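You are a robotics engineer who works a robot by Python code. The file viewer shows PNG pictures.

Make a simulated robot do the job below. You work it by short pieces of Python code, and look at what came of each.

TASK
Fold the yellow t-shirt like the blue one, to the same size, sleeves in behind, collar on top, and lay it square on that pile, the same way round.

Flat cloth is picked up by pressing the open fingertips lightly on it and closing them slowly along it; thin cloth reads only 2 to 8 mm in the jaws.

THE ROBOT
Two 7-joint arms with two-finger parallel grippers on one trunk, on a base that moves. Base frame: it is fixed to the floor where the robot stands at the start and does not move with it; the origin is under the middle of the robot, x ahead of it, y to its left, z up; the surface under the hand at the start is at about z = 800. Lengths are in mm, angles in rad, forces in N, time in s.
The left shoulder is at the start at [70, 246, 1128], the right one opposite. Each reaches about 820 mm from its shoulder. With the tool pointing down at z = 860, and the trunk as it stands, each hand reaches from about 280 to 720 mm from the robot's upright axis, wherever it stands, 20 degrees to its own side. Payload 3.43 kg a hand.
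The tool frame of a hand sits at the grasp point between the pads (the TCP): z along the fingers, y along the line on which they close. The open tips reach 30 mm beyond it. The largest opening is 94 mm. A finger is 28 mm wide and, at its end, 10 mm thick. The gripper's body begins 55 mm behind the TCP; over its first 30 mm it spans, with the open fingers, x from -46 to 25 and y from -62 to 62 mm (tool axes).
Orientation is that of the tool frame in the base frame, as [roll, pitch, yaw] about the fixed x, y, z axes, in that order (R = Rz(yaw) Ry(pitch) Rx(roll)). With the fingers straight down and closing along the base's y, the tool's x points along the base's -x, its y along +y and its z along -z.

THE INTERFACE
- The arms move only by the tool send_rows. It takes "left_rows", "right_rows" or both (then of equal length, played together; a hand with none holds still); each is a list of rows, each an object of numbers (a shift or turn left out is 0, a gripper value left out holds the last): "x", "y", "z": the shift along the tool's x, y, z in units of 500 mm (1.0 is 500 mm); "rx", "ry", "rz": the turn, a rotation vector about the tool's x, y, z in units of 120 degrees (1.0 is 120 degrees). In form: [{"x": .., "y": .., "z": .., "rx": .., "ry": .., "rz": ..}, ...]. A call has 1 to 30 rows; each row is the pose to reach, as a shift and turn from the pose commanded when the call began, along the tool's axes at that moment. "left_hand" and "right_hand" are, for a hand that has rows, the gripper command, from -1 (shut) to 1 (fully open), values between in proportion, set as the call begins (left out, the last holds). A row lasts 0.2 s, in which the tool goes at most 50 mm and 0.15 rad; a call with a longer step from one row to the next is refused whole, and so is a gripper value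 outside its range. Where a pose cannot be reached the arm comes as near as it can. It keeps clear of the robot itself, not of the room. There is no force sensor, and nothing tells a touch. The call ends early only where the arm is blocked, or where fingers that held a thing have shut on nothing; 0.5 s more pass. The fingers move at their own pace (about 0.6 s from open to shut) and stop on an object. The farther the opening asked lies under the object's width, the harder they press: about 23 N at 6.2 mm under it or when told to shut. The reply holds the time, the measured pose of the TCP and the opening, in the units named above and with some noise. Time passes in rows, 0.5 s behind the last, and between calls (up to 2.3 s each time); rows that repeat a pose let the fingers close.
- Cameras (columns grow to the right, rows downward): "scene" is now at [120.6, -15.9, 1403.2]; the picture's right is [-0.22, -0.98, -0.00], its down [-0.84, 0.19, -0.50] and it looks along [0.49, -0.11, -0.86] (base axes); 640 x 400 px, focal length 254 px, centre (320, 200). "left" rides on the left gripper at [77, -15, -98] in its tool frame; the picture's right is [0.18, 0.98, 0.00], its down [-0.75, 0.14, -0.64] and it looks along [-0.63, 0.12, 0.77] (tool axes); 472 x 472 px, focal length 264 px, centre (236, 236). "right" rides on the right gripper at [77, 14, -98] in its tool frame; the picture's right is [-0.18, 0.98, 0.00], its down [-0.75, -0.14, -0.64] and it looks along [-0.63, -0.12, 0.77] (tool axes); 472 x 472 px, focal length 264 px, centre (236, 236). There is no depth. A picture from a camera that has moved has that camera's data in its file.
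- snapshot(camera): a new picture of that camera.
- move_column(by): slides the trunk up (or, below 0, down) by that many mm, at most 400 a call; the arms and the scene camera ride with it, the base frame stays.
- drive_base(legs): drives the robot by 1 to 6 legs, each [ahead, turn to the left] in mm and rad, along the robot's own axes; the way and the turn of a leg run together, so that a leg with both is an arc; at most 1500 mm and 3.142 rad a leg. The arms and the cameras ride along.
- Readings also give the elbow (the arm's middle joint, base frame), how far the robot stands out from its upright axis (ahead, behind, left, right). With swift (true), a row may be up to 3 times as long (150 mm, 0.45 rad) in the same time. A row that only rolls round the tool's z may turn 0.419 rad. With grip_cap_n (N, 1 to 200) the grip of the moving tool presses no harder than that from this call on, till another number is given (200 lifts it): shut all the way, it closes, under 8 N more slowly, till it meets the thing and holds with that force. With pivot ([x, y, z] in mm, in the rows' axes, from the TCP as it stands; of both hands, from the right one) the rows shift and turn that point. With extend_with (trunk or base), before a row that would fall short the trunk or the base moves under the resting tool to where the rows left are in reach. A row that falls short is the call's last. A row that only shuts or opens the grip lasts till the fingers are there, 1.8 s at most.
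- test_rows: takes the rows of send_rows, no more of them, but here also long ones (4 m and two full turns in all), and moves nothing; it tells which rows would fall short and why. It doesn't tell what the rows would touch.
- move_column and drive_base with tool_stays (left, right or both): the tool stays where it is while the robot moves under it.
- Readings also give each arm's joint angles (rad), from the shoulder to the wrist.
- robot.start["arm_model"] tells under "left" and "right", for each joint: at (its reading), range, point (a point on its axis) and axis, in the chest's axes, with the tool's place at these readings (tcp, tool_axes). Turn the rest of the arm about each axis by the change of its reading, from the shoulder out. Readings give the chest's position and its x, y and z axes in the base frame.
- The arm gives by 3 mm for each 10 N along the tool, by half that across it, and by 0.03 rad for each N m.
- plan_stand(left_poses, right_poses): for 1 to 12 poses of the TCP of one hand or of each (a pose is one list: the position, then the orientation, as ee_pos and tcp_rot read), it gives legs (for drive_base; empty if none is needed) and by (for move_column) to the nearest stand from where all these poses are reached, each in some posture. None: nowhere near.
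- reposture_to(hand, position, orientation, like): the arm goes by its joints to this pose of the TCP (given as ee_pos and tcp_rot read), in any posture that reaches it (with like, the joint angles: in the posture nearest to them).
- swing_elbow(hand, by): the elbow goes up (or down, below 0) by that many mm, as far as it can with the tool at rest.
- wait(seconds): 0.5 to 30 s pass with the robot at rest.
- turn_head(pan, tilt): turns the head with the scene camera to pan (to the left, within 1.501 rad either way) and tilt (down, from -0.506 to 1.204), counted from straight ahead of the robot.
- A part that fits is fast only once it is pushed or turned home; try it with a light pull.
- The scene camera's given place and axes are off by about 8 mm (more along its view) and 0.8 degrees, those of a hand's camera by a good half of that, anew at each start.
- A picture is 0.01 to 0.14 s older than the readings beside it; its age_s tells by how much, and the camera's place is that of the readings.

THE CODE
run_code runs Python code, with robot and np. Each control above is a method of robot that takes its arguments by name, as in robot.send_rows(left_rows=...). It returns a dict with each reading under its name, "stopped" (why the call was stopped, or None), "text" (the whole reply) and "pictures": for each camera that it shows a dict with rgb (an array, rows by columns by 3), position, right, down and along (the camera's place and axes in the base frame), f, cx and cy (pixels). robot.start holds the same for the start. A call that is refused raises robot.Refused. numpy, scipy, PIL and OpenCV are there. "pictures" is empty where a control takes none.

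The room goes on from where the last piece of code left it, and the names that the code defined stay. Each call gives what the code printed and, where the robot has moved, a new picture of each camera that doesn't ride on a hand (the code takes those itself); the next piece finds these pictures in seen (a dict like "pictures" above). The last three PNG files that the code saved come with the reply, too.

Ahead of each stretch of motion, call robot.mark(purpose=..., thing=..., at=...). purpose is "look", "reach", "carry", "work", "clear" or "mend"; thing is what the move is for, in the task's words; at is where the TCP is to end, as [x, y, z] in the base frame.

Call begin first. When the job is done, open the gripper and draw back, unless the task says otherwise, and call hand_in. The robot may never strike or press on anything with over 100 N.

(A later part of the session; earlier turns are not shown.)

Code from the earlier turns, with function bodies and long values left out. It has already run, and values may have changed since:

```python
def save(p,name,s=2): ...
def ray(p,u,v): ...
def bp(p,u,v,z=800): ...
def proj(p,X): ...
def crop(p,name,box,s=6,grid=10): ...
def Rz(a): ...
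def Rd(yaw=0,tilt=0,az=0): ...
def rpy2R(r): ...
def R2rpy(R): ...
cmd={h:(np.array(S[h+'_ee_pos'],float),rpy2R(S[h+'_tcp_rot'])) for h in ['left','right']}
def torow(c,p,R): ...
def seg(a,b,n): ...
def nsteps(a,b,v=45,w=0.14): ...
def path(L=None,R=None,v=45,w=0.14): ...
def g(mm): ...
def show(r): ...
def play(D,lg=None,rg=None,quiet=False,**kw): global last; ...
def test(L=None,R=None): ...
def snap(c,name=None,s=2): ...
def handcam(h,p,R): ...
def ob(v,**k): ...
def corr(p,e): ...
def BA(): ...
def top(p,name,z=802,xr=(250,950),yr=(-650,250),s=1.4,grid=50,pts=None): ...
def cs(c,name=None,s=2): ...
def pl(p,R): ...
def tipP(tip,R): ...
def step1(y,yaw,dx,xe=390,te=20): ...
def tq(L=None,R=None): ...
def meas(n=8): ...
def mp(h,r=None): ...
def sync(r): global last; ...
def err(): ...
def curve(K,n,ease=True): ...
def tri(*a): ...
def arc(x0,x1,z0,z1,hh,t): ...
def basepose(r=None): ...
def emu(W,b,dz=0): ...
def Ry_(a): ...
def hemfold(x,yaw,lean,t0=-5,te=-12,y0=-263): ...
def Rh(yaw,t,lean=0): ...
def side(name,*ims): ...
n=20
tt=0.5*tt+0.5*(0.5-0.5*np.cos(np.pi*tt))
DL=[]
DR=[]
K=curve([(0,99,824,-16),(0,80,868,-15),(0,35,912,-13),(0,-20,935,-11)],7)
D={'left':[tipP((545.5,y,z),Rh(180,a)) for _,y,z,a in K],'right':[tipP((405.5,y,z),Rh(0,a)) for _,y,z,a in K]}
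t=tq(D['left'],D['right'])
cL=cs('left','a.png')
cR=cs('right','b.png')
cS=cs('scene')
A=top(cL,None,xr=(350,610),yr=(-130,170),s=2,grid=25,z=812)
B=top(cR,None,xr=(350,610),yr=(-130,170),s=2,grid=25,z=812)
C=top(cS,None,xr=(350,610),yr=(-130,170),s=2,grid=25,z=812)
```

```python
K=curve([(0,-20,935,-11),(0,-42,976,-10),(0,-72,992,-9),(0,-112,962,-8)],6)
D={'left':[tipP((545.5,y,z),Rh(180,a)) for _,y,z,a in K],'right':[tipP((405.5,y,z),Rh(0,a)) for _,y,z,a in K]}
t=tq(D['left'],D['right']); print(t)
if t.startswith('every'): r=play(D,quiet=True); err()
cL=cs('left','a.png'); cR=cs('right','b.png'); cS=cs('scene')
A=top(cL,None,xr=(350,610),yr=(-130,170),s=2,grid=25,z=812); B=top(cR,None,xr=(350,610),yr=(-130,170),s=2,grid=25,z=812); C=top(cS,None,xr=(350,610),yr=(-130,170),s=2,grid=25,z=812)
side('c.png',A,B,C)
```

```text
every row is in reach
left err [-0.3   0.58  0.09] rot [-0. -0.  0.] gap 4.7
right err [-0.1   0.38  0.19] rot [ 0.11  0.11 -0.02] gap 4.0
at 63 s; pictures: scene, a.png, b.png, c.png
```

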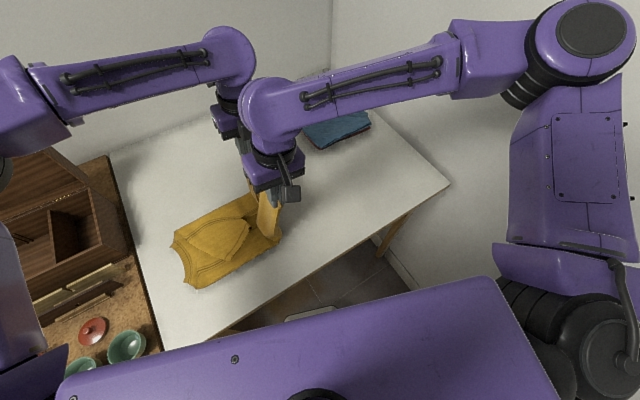

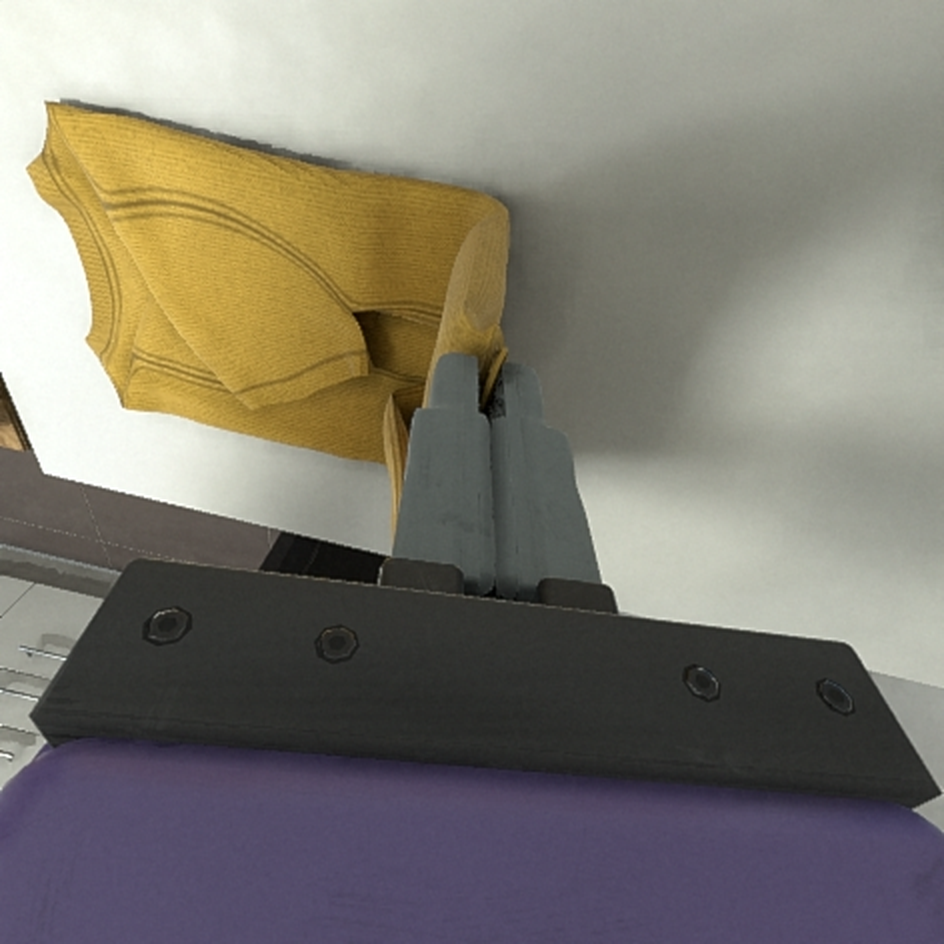

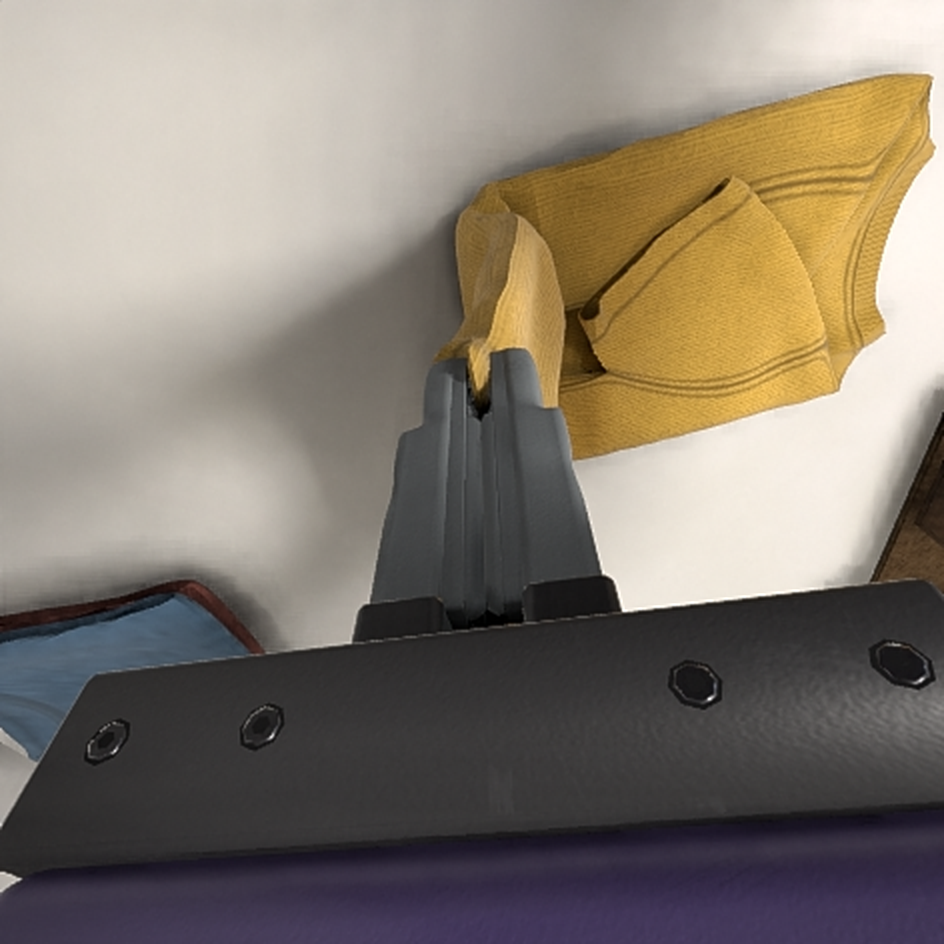

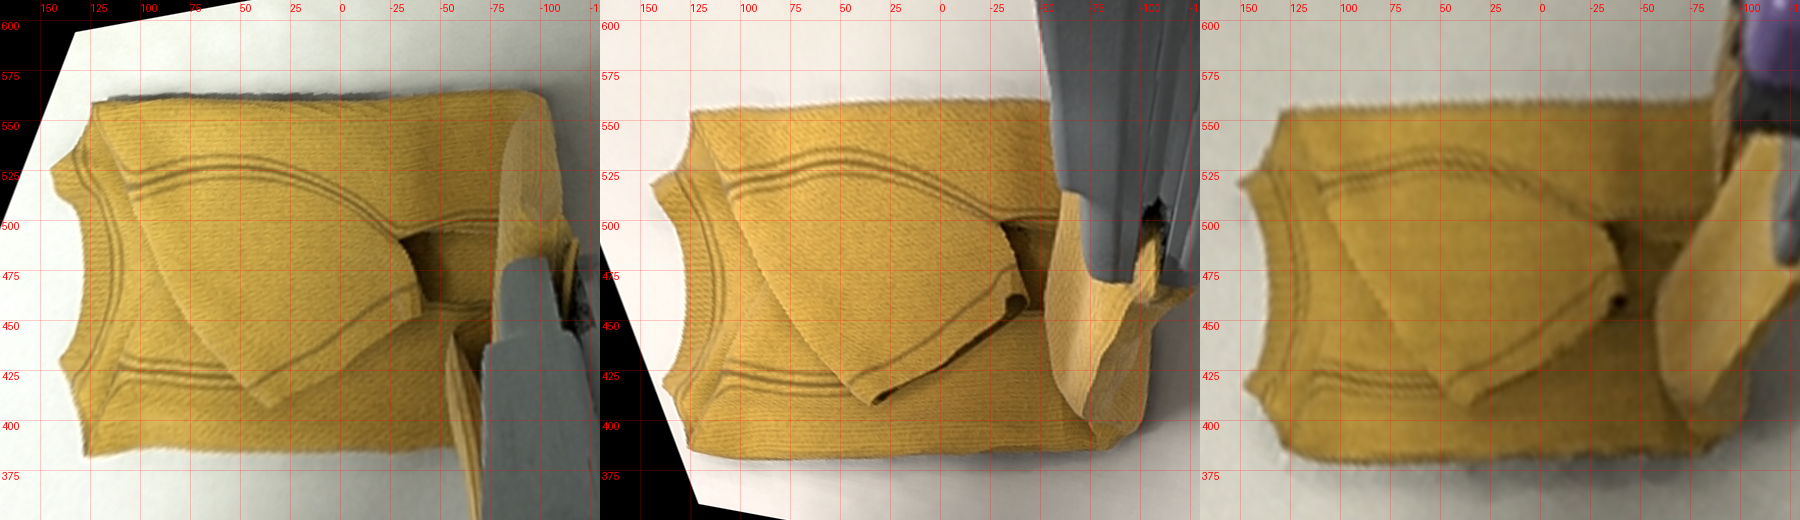

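```python
K=curve([(0,-112,962,-8),(0,-66,956,-9),(0,-8,926,-11),(0,42,880,-13),(0,69,825,-14)],11)
D={'left':[tipP((545,y,z),Rh(180,a)) for _,y,z,a in K],'right':[tipP((404,y,z),Rh(0,a)) for _,y,z,a in K]}
t=tq(D['left'],D['right']); print(t)
robot.mark(purpose='work',thing='yellow t-shirt, fold the hem up to the shoulders',at=list(D['left'][-1][0]))
if t.startswith('every'): r=play(D,quiet=True); err()
def views3(xr=(350,610),yr=(-130,170),z=812,s=2):
    global cL,cR,cS
    cL=cs('left','a.png'); cR=cs('right','b.png'); cS=cs('scene')
    side('c.png',*[top(c,None,xr=xr,yr=yr,s=s,grid=25,z=z) for c in (cL,cR,cS)])
views3()
```

```text
every row is in reach
left err [-0.1   0.16 -0.51] rot [-0.22 -0.    0.11] gap 4.7
right err [-0.2   0.56 -0.21] rot [-0.1  -0.23  0.09] gap 4.0
at 66 s; pictures: scene, a.png, b.png, c.png
```

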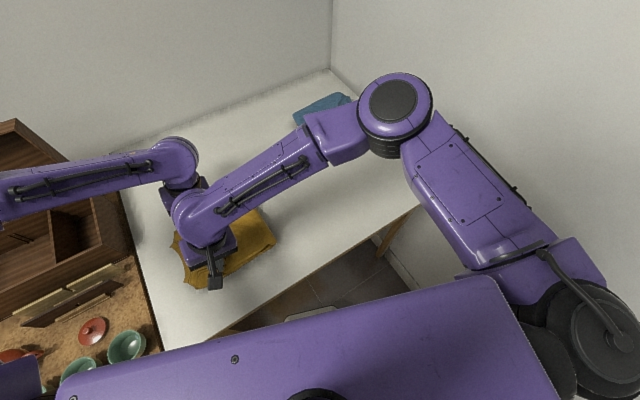

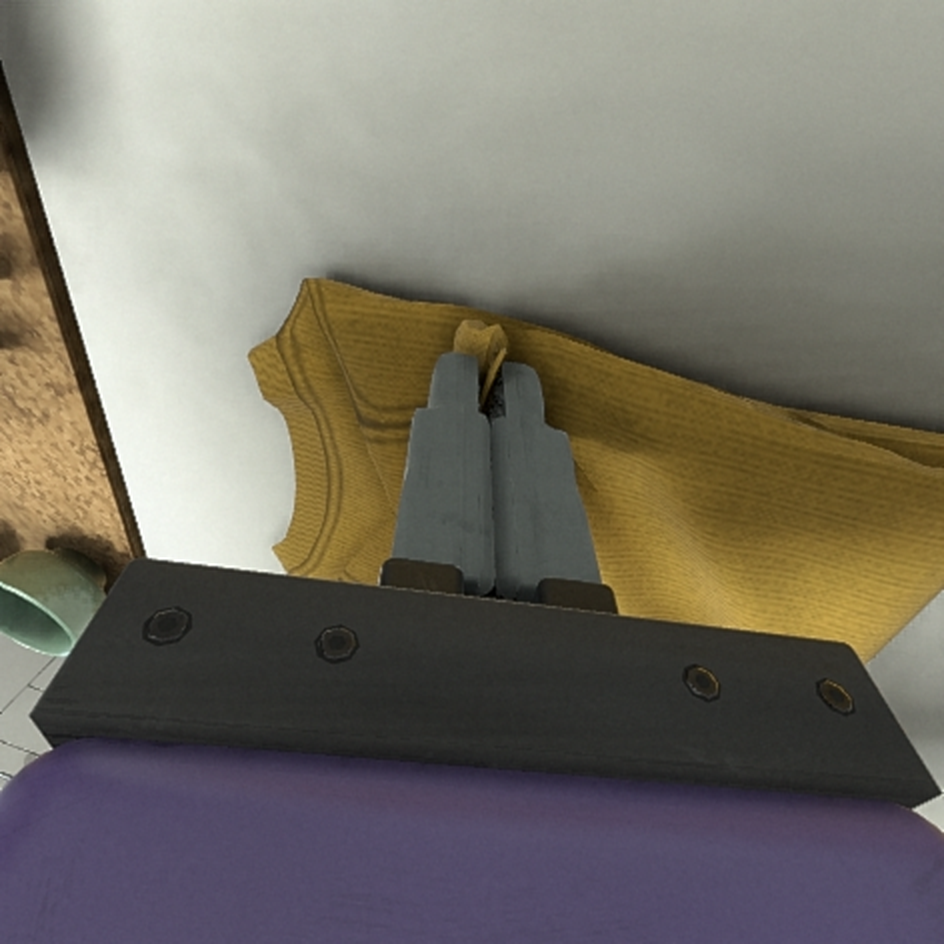

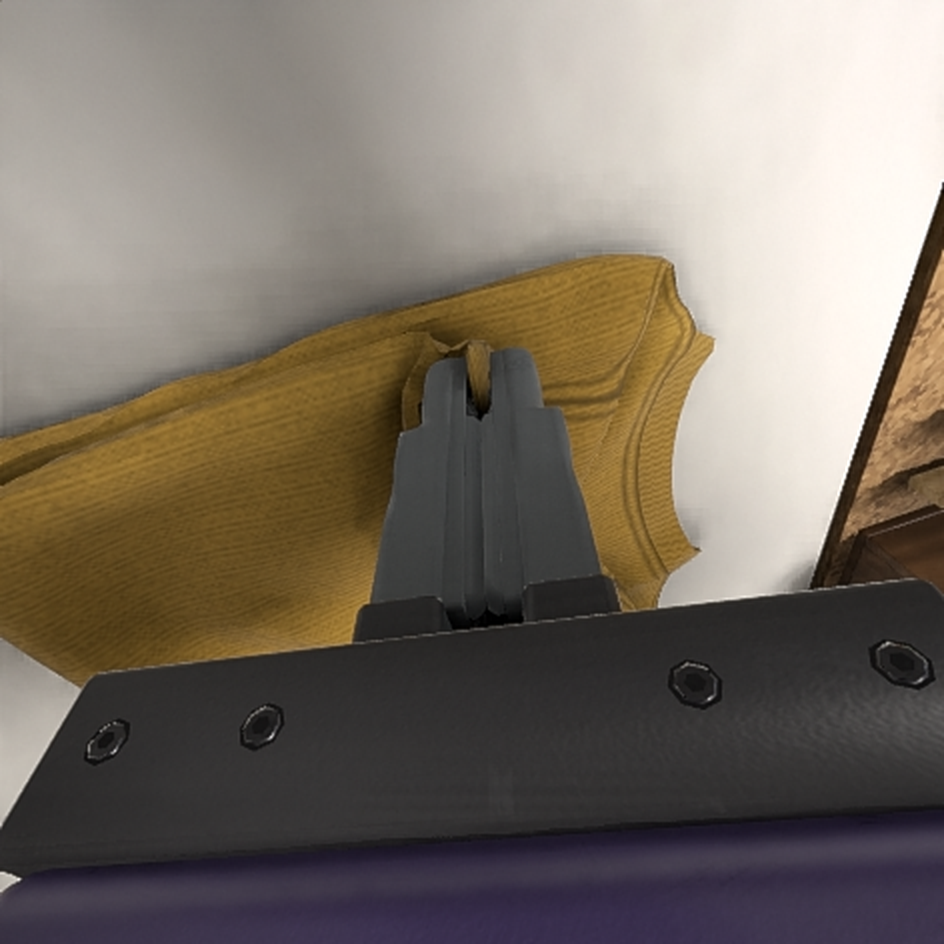

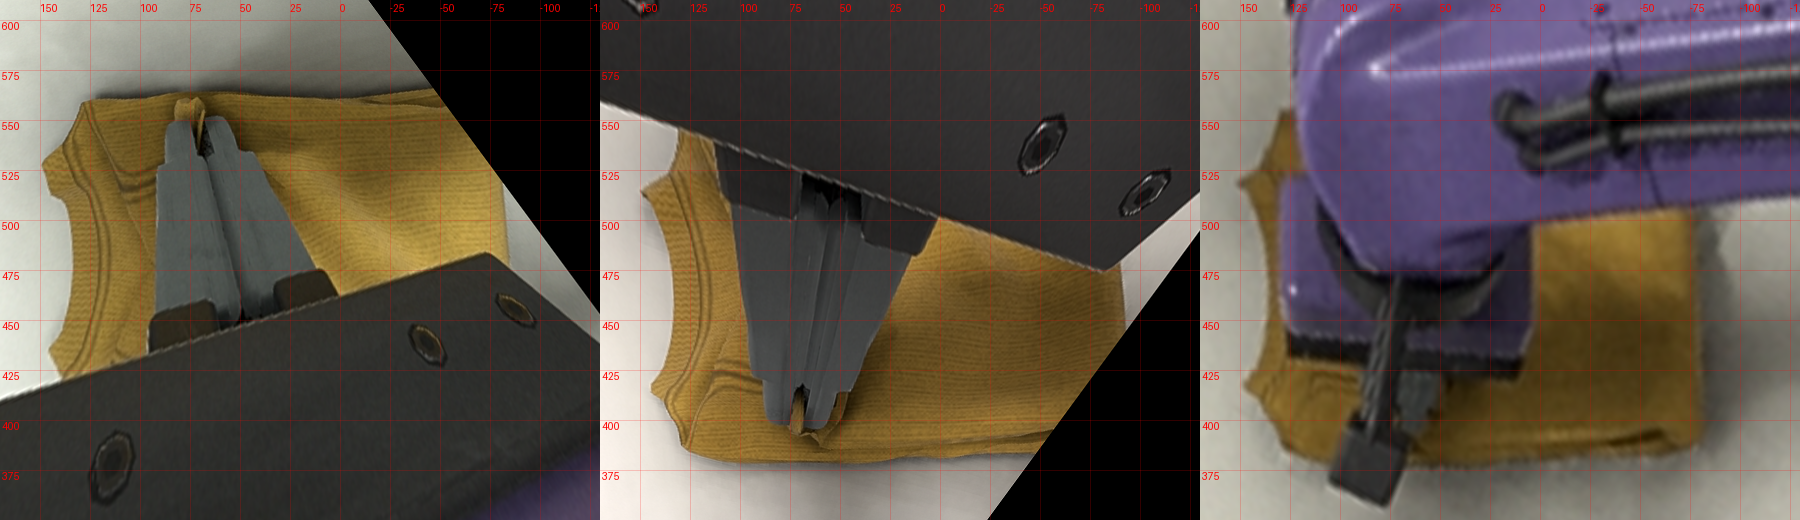

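```python
W=[(71,826,-14),(79,826,-15),(91,826,-17),(103,826,-19),(113,828,-21),(116,842,-21),(104,866,-19),(75,882,-17),(40,888,-16),(5,888,-15),(-25,884,-15),(-50,878,-15),(-62,872,-15)]
D={'left':[tipP((545,y,z),Rh(180,a)) for y,z,a in W],'right':[tipP((404,y,z),Rh(0,a)) for y,z,a in W]}
t=tq(D['left'],D['right']); print(t)
if t.startswith('every'):
    robot.mark(purpose='clear',thing='yellow t-shirt, hem',at=list(D['left'][6][0]))
    r=play({h:D[h][:7] for h in D},lg=22,rg=22,quiet=True); err()
    views3()
```

```text
every row is in reach
left err [-0.2   0.27 -0.47] rot [ 0.17  0.23 -0.  ] gap 21.7
right err [0.8  0.37 0.33] rot [0.23 0.11 0.09] gap 22.0
at 68 s; pictures: scene, a.png, b.png, c.png
```

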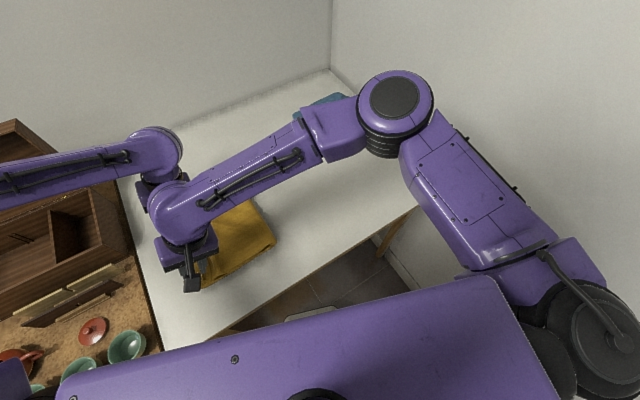

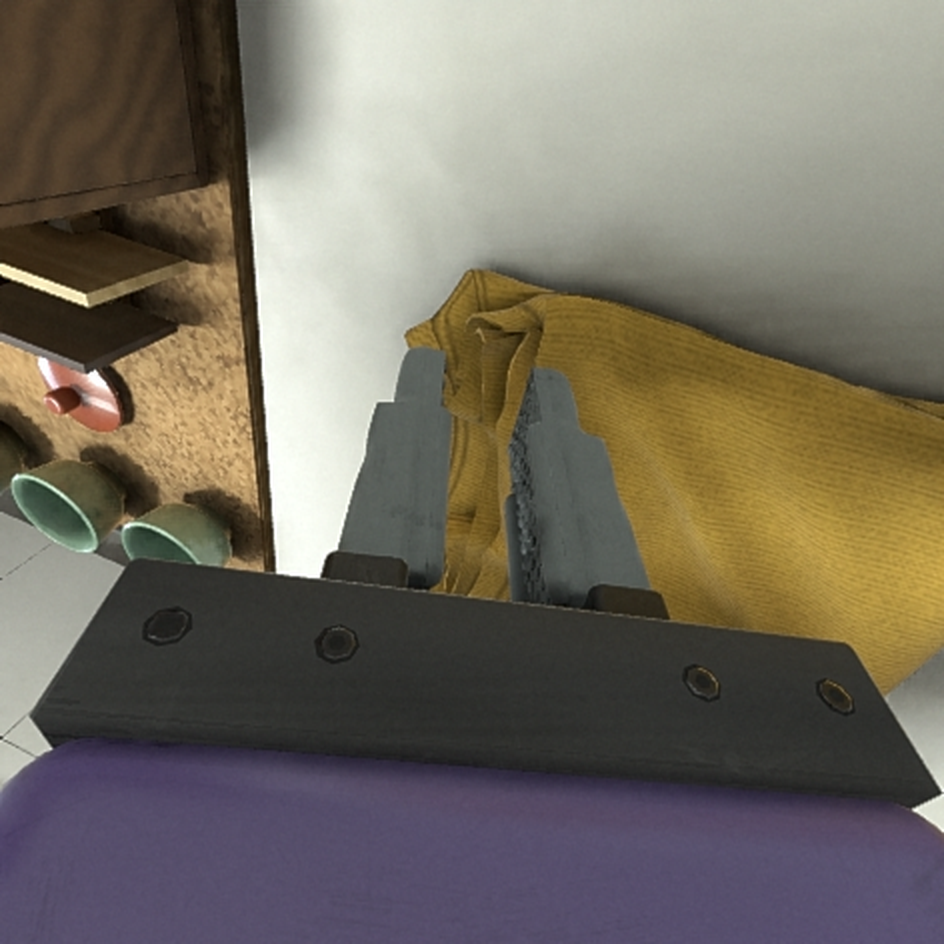

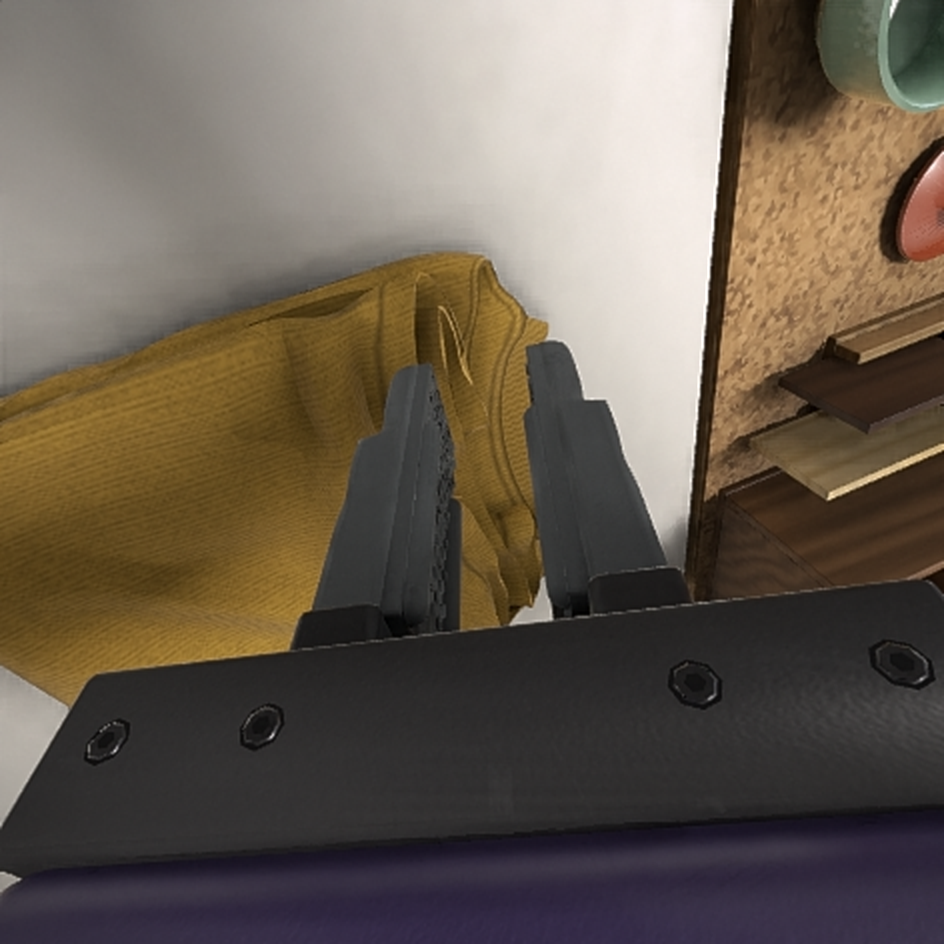

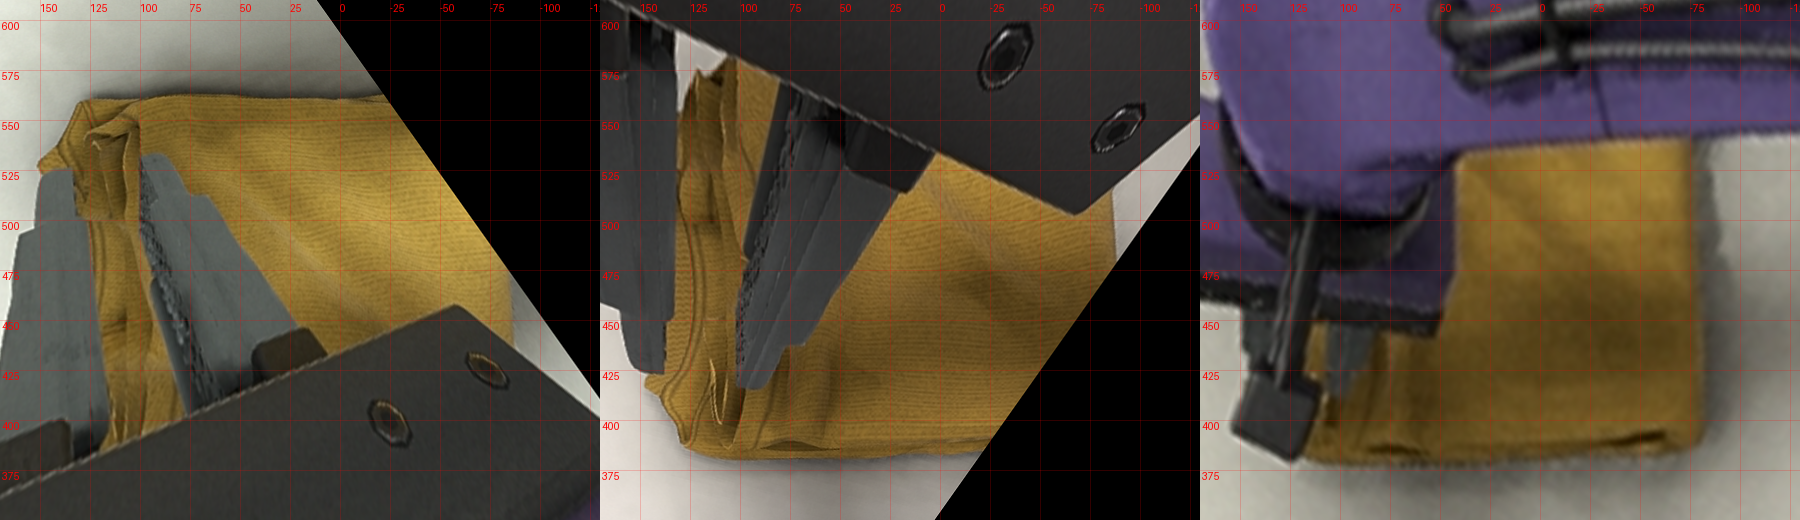

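```python
robot.mark(purpose='reach',thing='folded yellow t-shirt, fold edge',at=list(D['left'][-1][0]))
r=play({h:D[h][7:] for h in D},lg=48,rg=48); err()
views3(z=818)
L8,R8,S8=cL,cR,cS
```

```text
t 69.8 stopped None
  left [544.8, -69.9, 900.7] [-2.878, 0.002, 0.0] gap 47.7 elbow [478.0, 191.0, 1195.0] q [1.862, 0.374, 1.091, 1.59, -0.768, -1.77, -1.138]
  right [404.3, -70.6, 900.8] [2.875, -0.002, -3.142] gap 48.0 elbow [267.0, -408.0, 1191.0] q [1.831, 0.307, 1.218, 1.941, -1.0, -1.155, 1.482]
  base [47.9, 1.7, -0.35] chest [45.6, -0.3, 1127.8] out [600.0, 270.0, 400.0, 370.0]
left err [-0.2  -0.14 -0.28] rot [ 0.1   0.11 -0.  ] gap 47.7
right err [ 0.3  -0.84 -0.18] rot [ 0.27  0.11 -0.02] gap 48.0
at 70 s; pictures: scene, a.png, b.png, c.png
```

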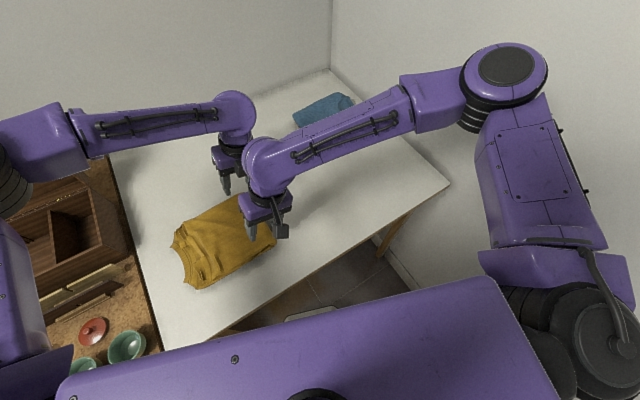

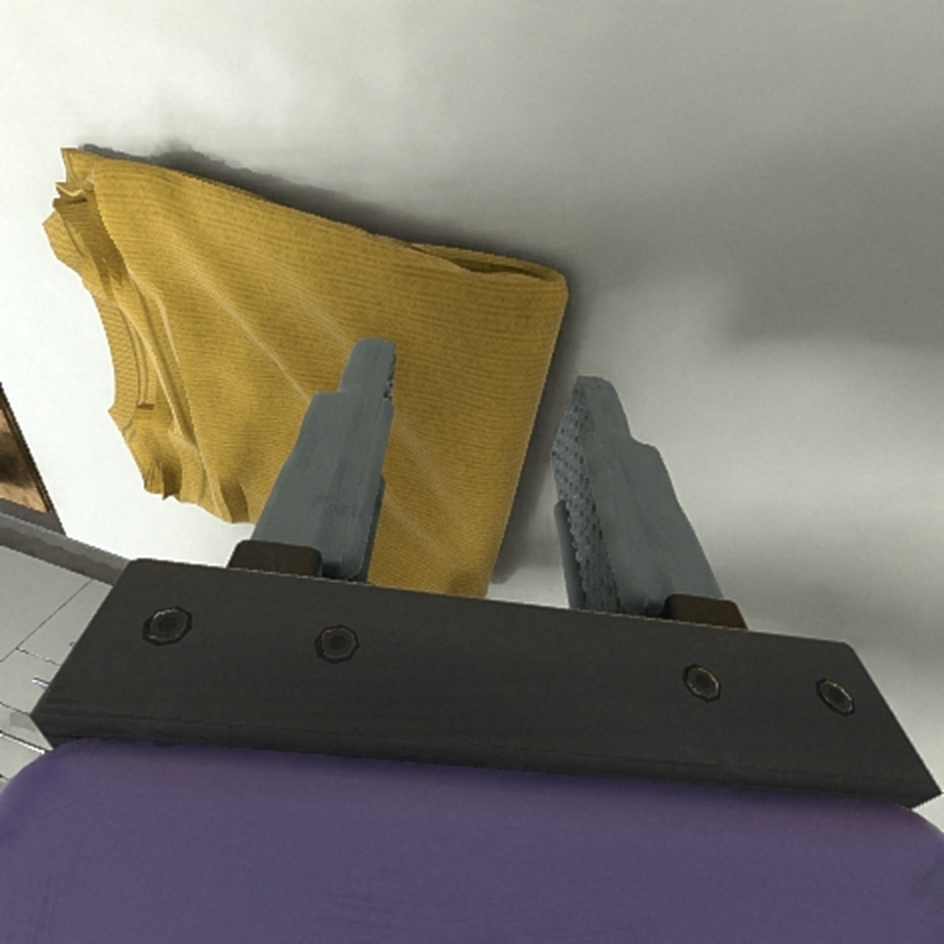

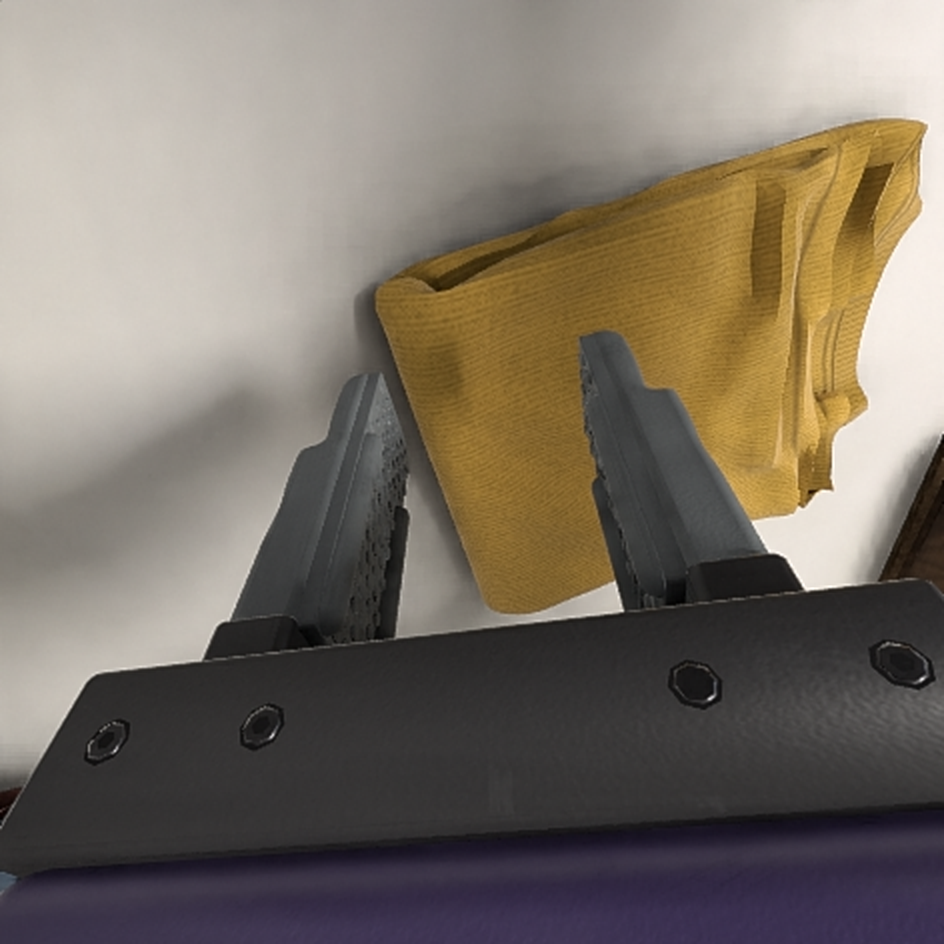

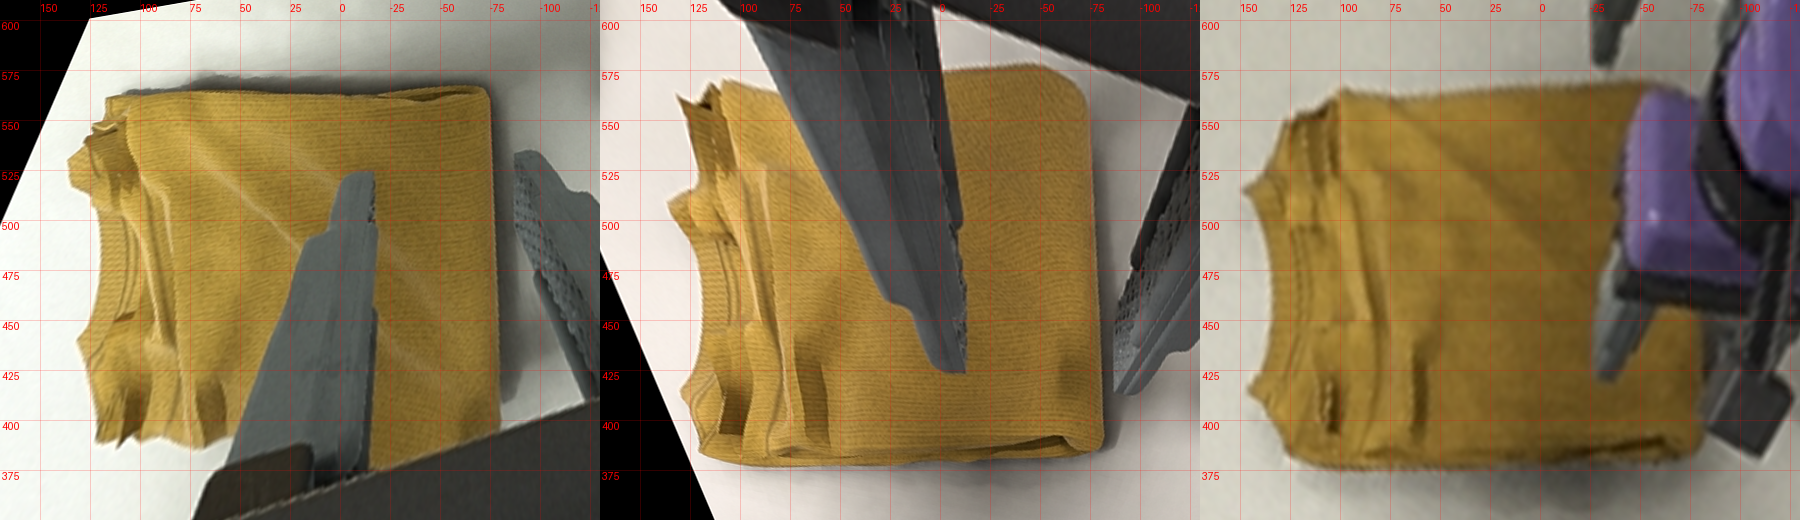

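```python
def lay(x,dy,yaw,th=55,te=35):
    W=[(-440,1070,40),(-553,1045,th),(-520,1012,th-3),(-470,968,(th+te)/2+3),(-410,910,te+5),(-352,850,te),(-310,852,te-8)]
    return [tipP((x,y+dy,z),Rh(yaw,a)) for y,z,a in W]
def shoulder(b,s): return np.array([b[0],b[1],1128])+Rz(b[2])@[70,246*s,0]
for b in [(170,-100,-38),(190,-115,-38),(190,-115,-32),(190,-115,-26),(170,-100,-30),(210,-130,-32),(210,-130,-26),(160,-115,-30)]:
    L=[tipP((565,-120,980),Rh(180,10))]+emu(lay(733,2.5,180),b)
    R=[tipP((425,-120,980),Rh(0,10))]+emu(lay(593,-2.5,0),b)
    print(b,shoulder(b,-1).round(),tq(L,R))
```

```text
(170, -100, -38) [  74. -337. 1128.] every row is in reach
(190, -115, -38) [  94. -352. 1128.] every row is in reach
(190, -115, -32) [ 119. -361. 1128.] every row is in reach
(190, -115, -26) [ 145. -367. 1128.] every row is in reach
(170, -100, -30) [ 108. -348. 1128.] every row is in reach
(210, -130, -32) [ 139. -376. 1128.] every row is in reach
(210, -130, -26) [ 165. -382. 1128.] every row is in reach
(160, -115, -30) [  98. -363. 1128.] every row is in reach
at 70 s; pictures: scene
```

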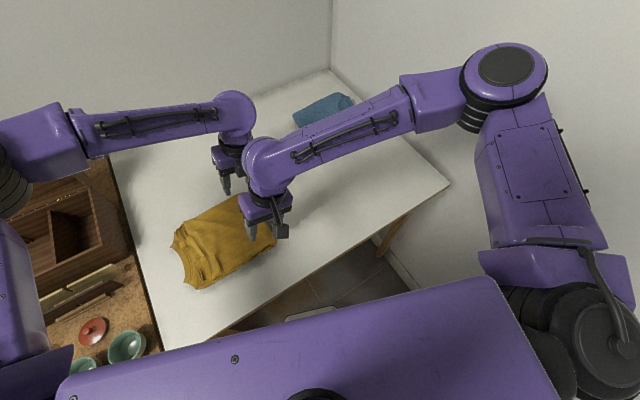

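```python
RL=Rz(2.5)@Rh(180,-13); RR=Rz(2.5)@Rh(0,-13)
L=[tipP((546,-65,822),RL),tipP((546,-64.5,804.5),RL)]
R=[tipP((406,-71.5,822),RR),tipP((406,-71,805.2),RR)]
D=path(L,R,v=[17,5])
t=tq(D['left'],D['right']); print(t)
if t.startswith('every'):
    robot.mark(purpose='reach',thing='folded yellow t-shirt, fold edge',at=list(L[-1][0]))
    r=play(D); err()
cL=cs('left','a.png'); cR=cs('right','b.png')
```

```text
every row is in reach
t 71.5 stopped None
  left [546.4, -71.4, 836.6] [-2.92, -0.002, 0.042] gap 47.7 elbow [484.0, 185.0, 1161.0] q [1.747, 0.358, 1.049, 1.548, -0.918, -1.606, -1.164]
  right [406.3, -78.0, 836.7] [2.915, 0.002, -3.103] gap 48.0 elbow [279.0, -397.0, 1162.0] q [1.738, 0.255, 1.121, 1.878, -1.136, -1.082, 1.428]
  base [47.9, 1.7, -0.35] chest [44.5, 0.1, 1126.7] out [600.0, 270.0, 400.0, 360.0]
left err [ 0.11 -0.16  2.87] rot [-0.3  -0.13 -0.09] gap 47.7
right err [ 0.01 -0.26  2.27] rot [-0.01 -0.12 -0.29] gap 48.0
at 72 s; pictures: scene, a.png, b.png
```

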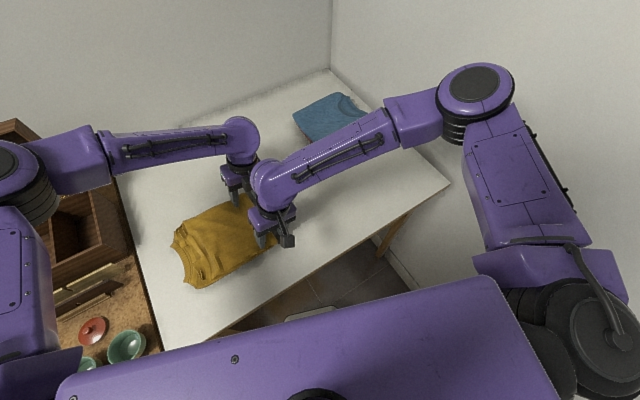

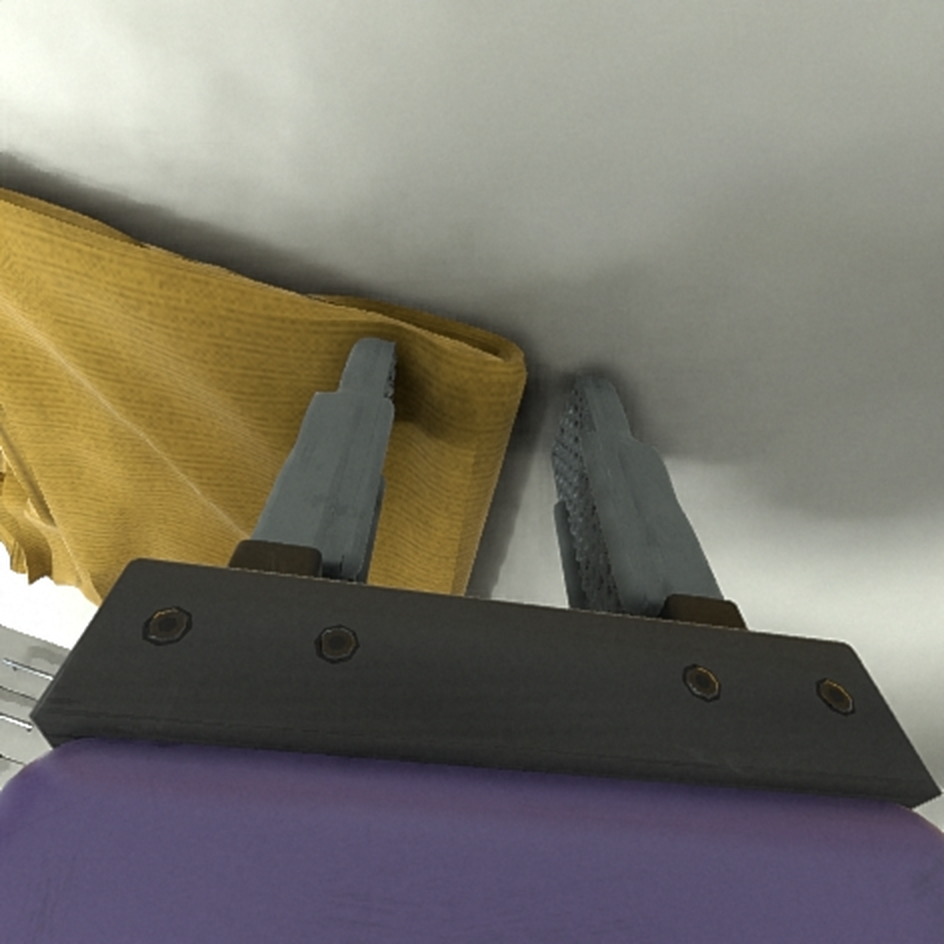

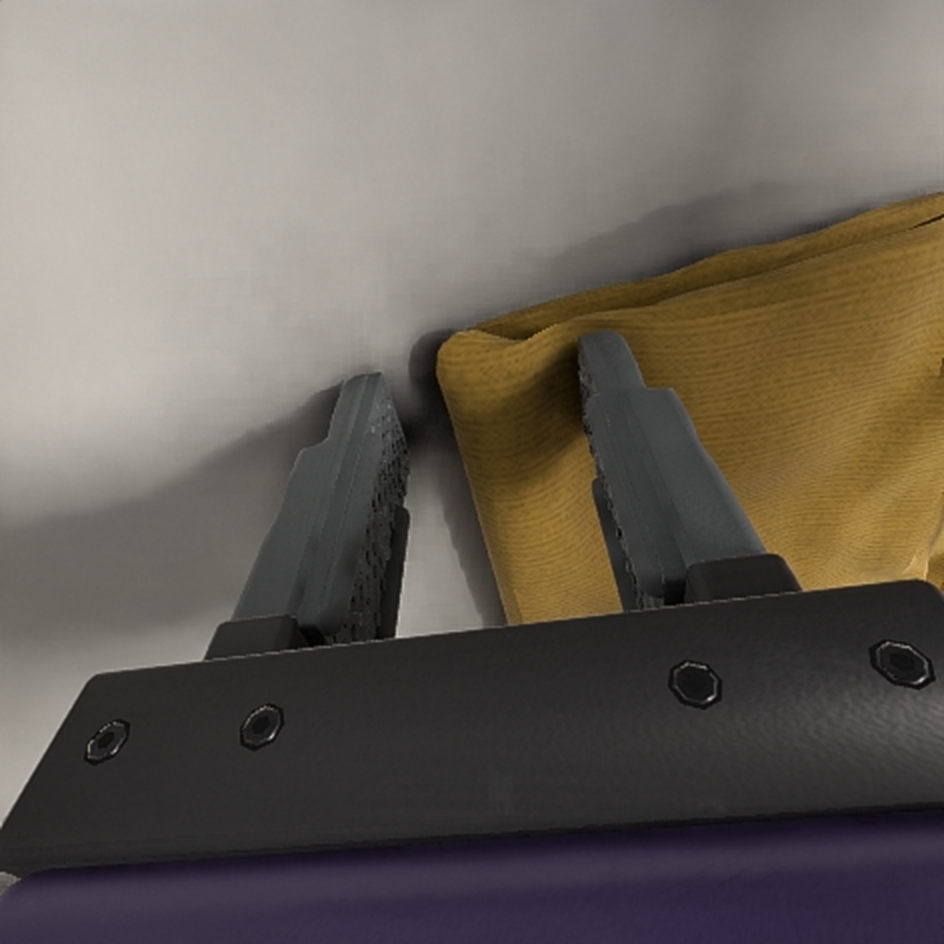

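```python
robot.mark(purpose='work',thing='folded yellow t-shirt, pinch the fold edge',at=list(cmd['left'][0]))
D={h:[cmd[h]]*5 for h in cmd}
r=play(D,lg=0,rg=0,grip_cap_n=22); err()
views3(z=812)
```

```text
t 73.1 stopped None
  left [545.2, -71.8, 837.4] [-2.918, -0.002, 0.04] gap 8.4 elbow [483.0, 185.0, 1162.0] q [1.751, 0.358, 1.049, 1.552, -0.915, -1.606, -1.162]
  right [406.1, -77.8, 835.9] [2.915, 0.007, -3.1] gap 6.5 elbow [279.0, -397.0, 1162.0] q [1.74, 0.253, 1.117, 1.881, -1.143, -1.077, 1.429]
  base [47.9, 1.7, -0.35] chest [44.4, -0.0, 1126.4] out [600.0, 270.0, 400.0, 360.0]
left err [-1.09 -0.56  3.67] rot [-0.18 -0.12 -0.21] gap 8.4
right err [-0.19 -0.06  1.47] rot [-0.   -0.4  -0.12] gap 6.5
at 73 s; pictures: scene, a.png, b.png, c.png
```

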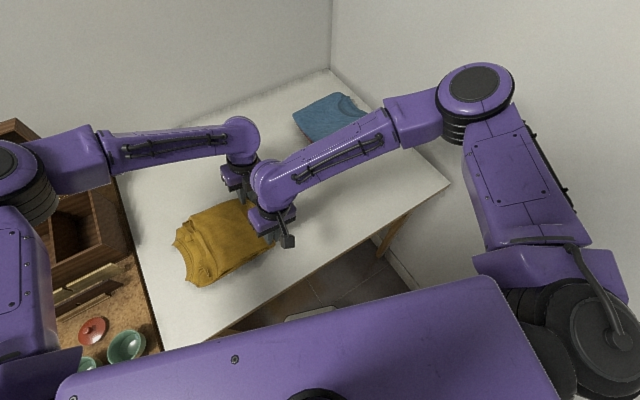

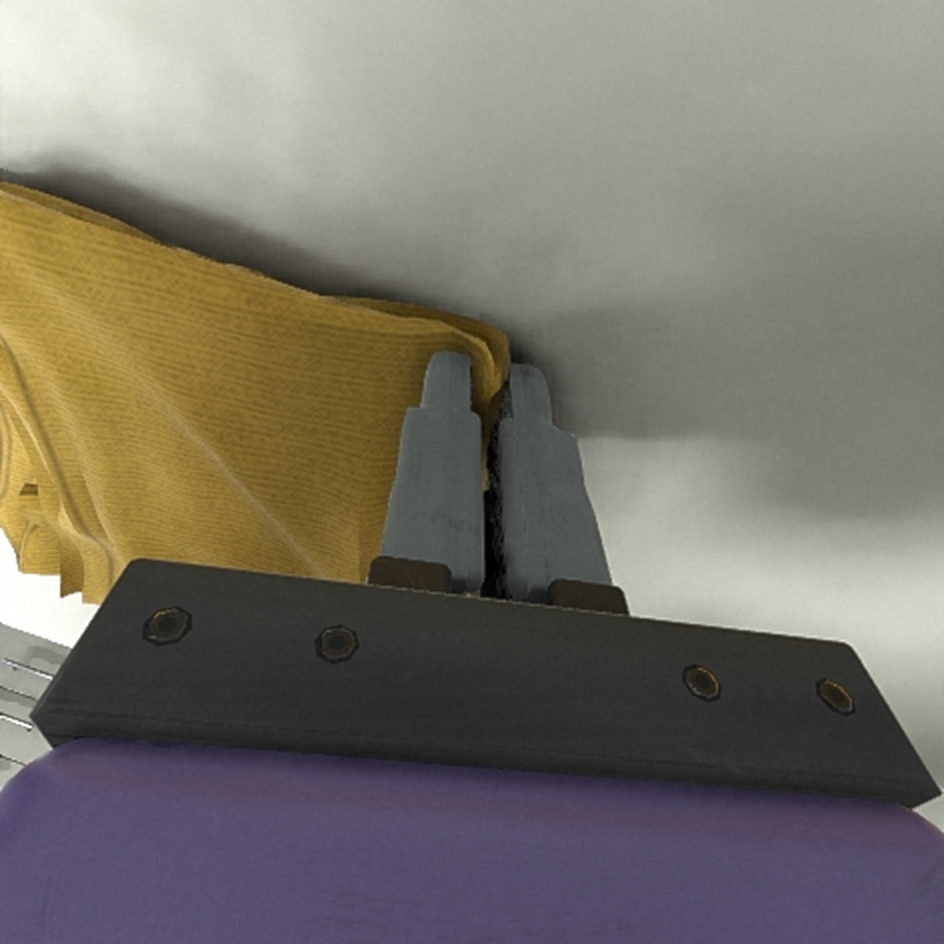

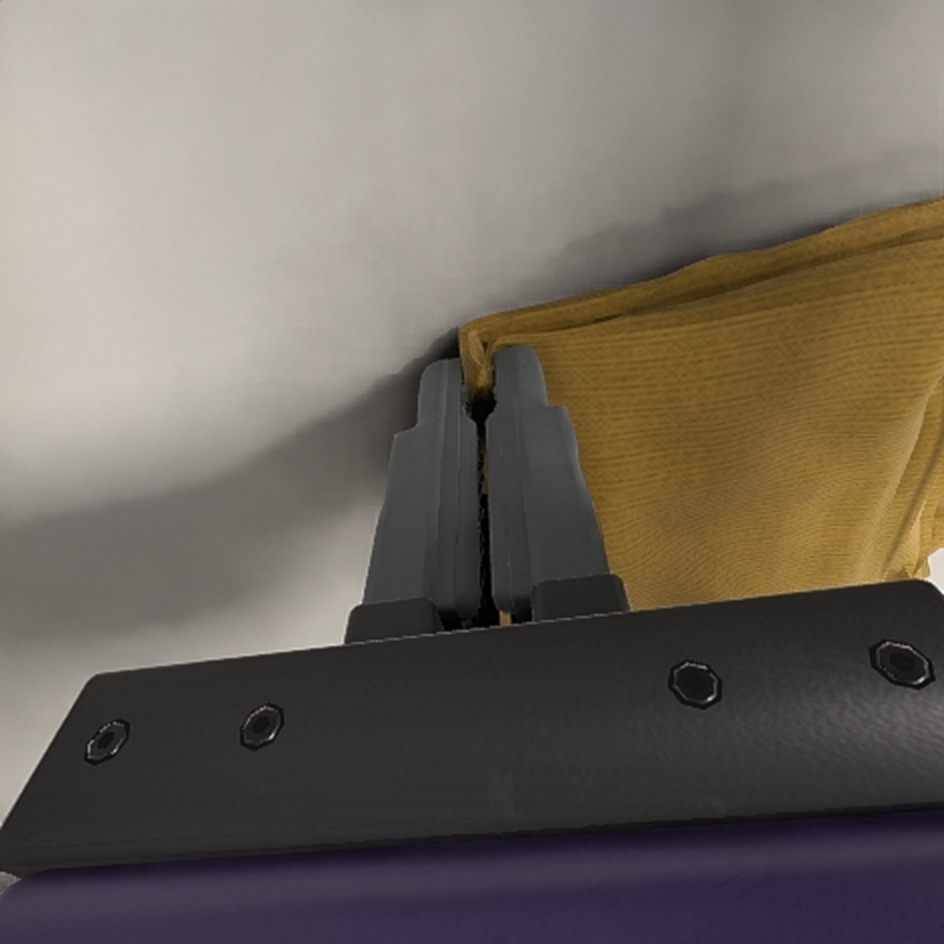

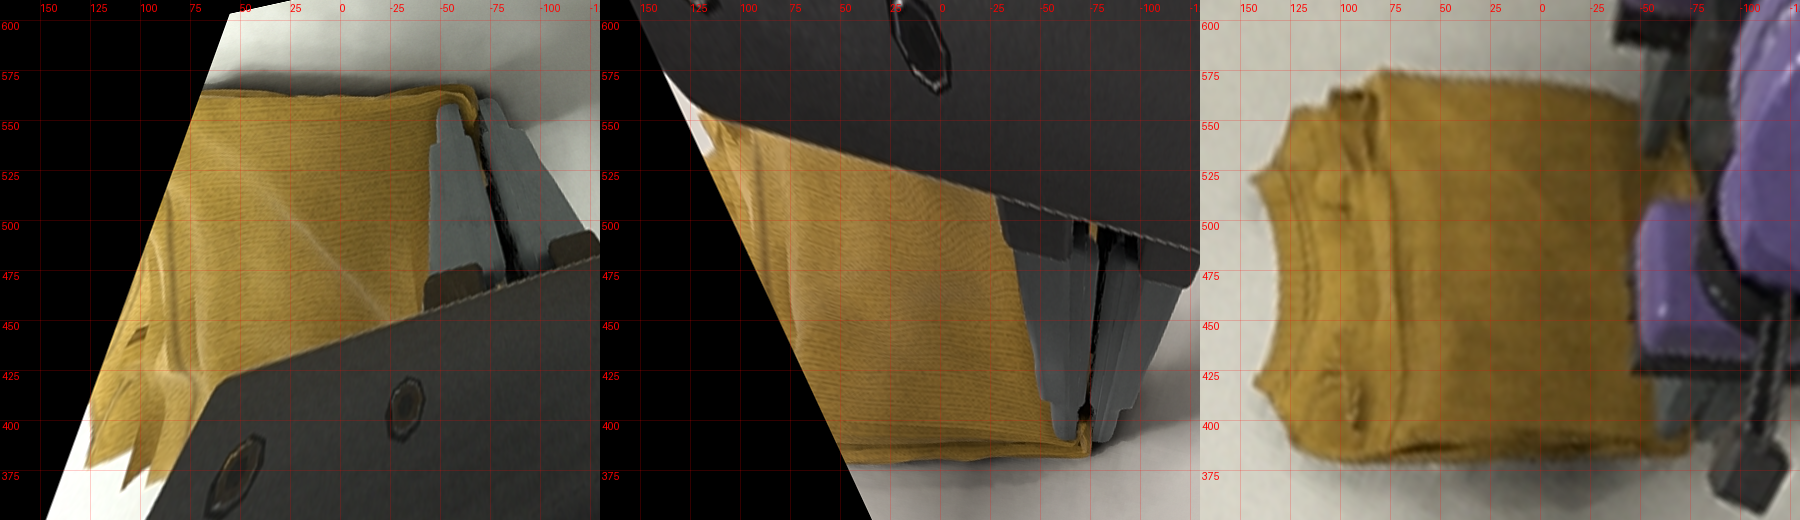

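```python
def pair(K):
    "rows (x,y,z,psi,tilt) of the midpoint between the fingertips -> both hands"
    D={'left':[],'right':[]}
    for x,y,z,ps,a in K:
        u=Rz(ps)@np.array([70.07,0,0]); M=np.array([x,y,z])
        D['left'].append(tipP(M+u,Rz(ps)@Rh(180,a))); D['right'].append(tipP(M-u,Rz(ps)@Rh(0,a)))
    return D
K=curve([(476,-67.75,806,2.6,-13),(476,-60,870,2.6,-10),(476,-48,960,2.6,-3),(482,-55,1045,3,6),(520,-95,1072,8,16)],13)
D=pair(K)
t=tq(D['left'],D['right']); print(t)
if t.startswith('every'):
    robot.mark(purpose='carry',thing='folded yellow t-shirt, to the pile',at=[733,-340,875])
    r=play(D); err()
cL=cs('left','a.png'); cR=cs('right','b.png'); cS=cs('scene'); crop(cS,'c.png',(130,40,400,300),4)
```

```text
every row is in reach
t 76.4 stopped None
  left [588.0, -77.0, 1101.0] [2.864, 0.0, 0.136] gap 6.5 elbow [451.0, 282.0, 1245.0] q [2.1, 0.668, 1.328, 1.607, -0.611, -1.653, -1.257]
  right [449.7, -96.6, 1100.8] [-2.861, -0.004, -2.999] gap 5.9 elbow [242.0, -312.0, 1315.0] q [2.302, 0.03, 1.304, 1.534, -0.344, -1.997, 1.518]
  base [47.9, 1.7, -0.35] chest [45.6, 0.2, 1126.9] out [610.0, 270.0, 480.0, 310.0]
left err [-0.24  0.06  0.16] rot [ 0.09  0.01 -0.21] gap 6.5
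right err [ 0.24 -0.04 -0.04] rot [-0.11  0.22  0.17] gap 5.9
at 78 s; pictures: scene, a.png, b.png, c.png
```

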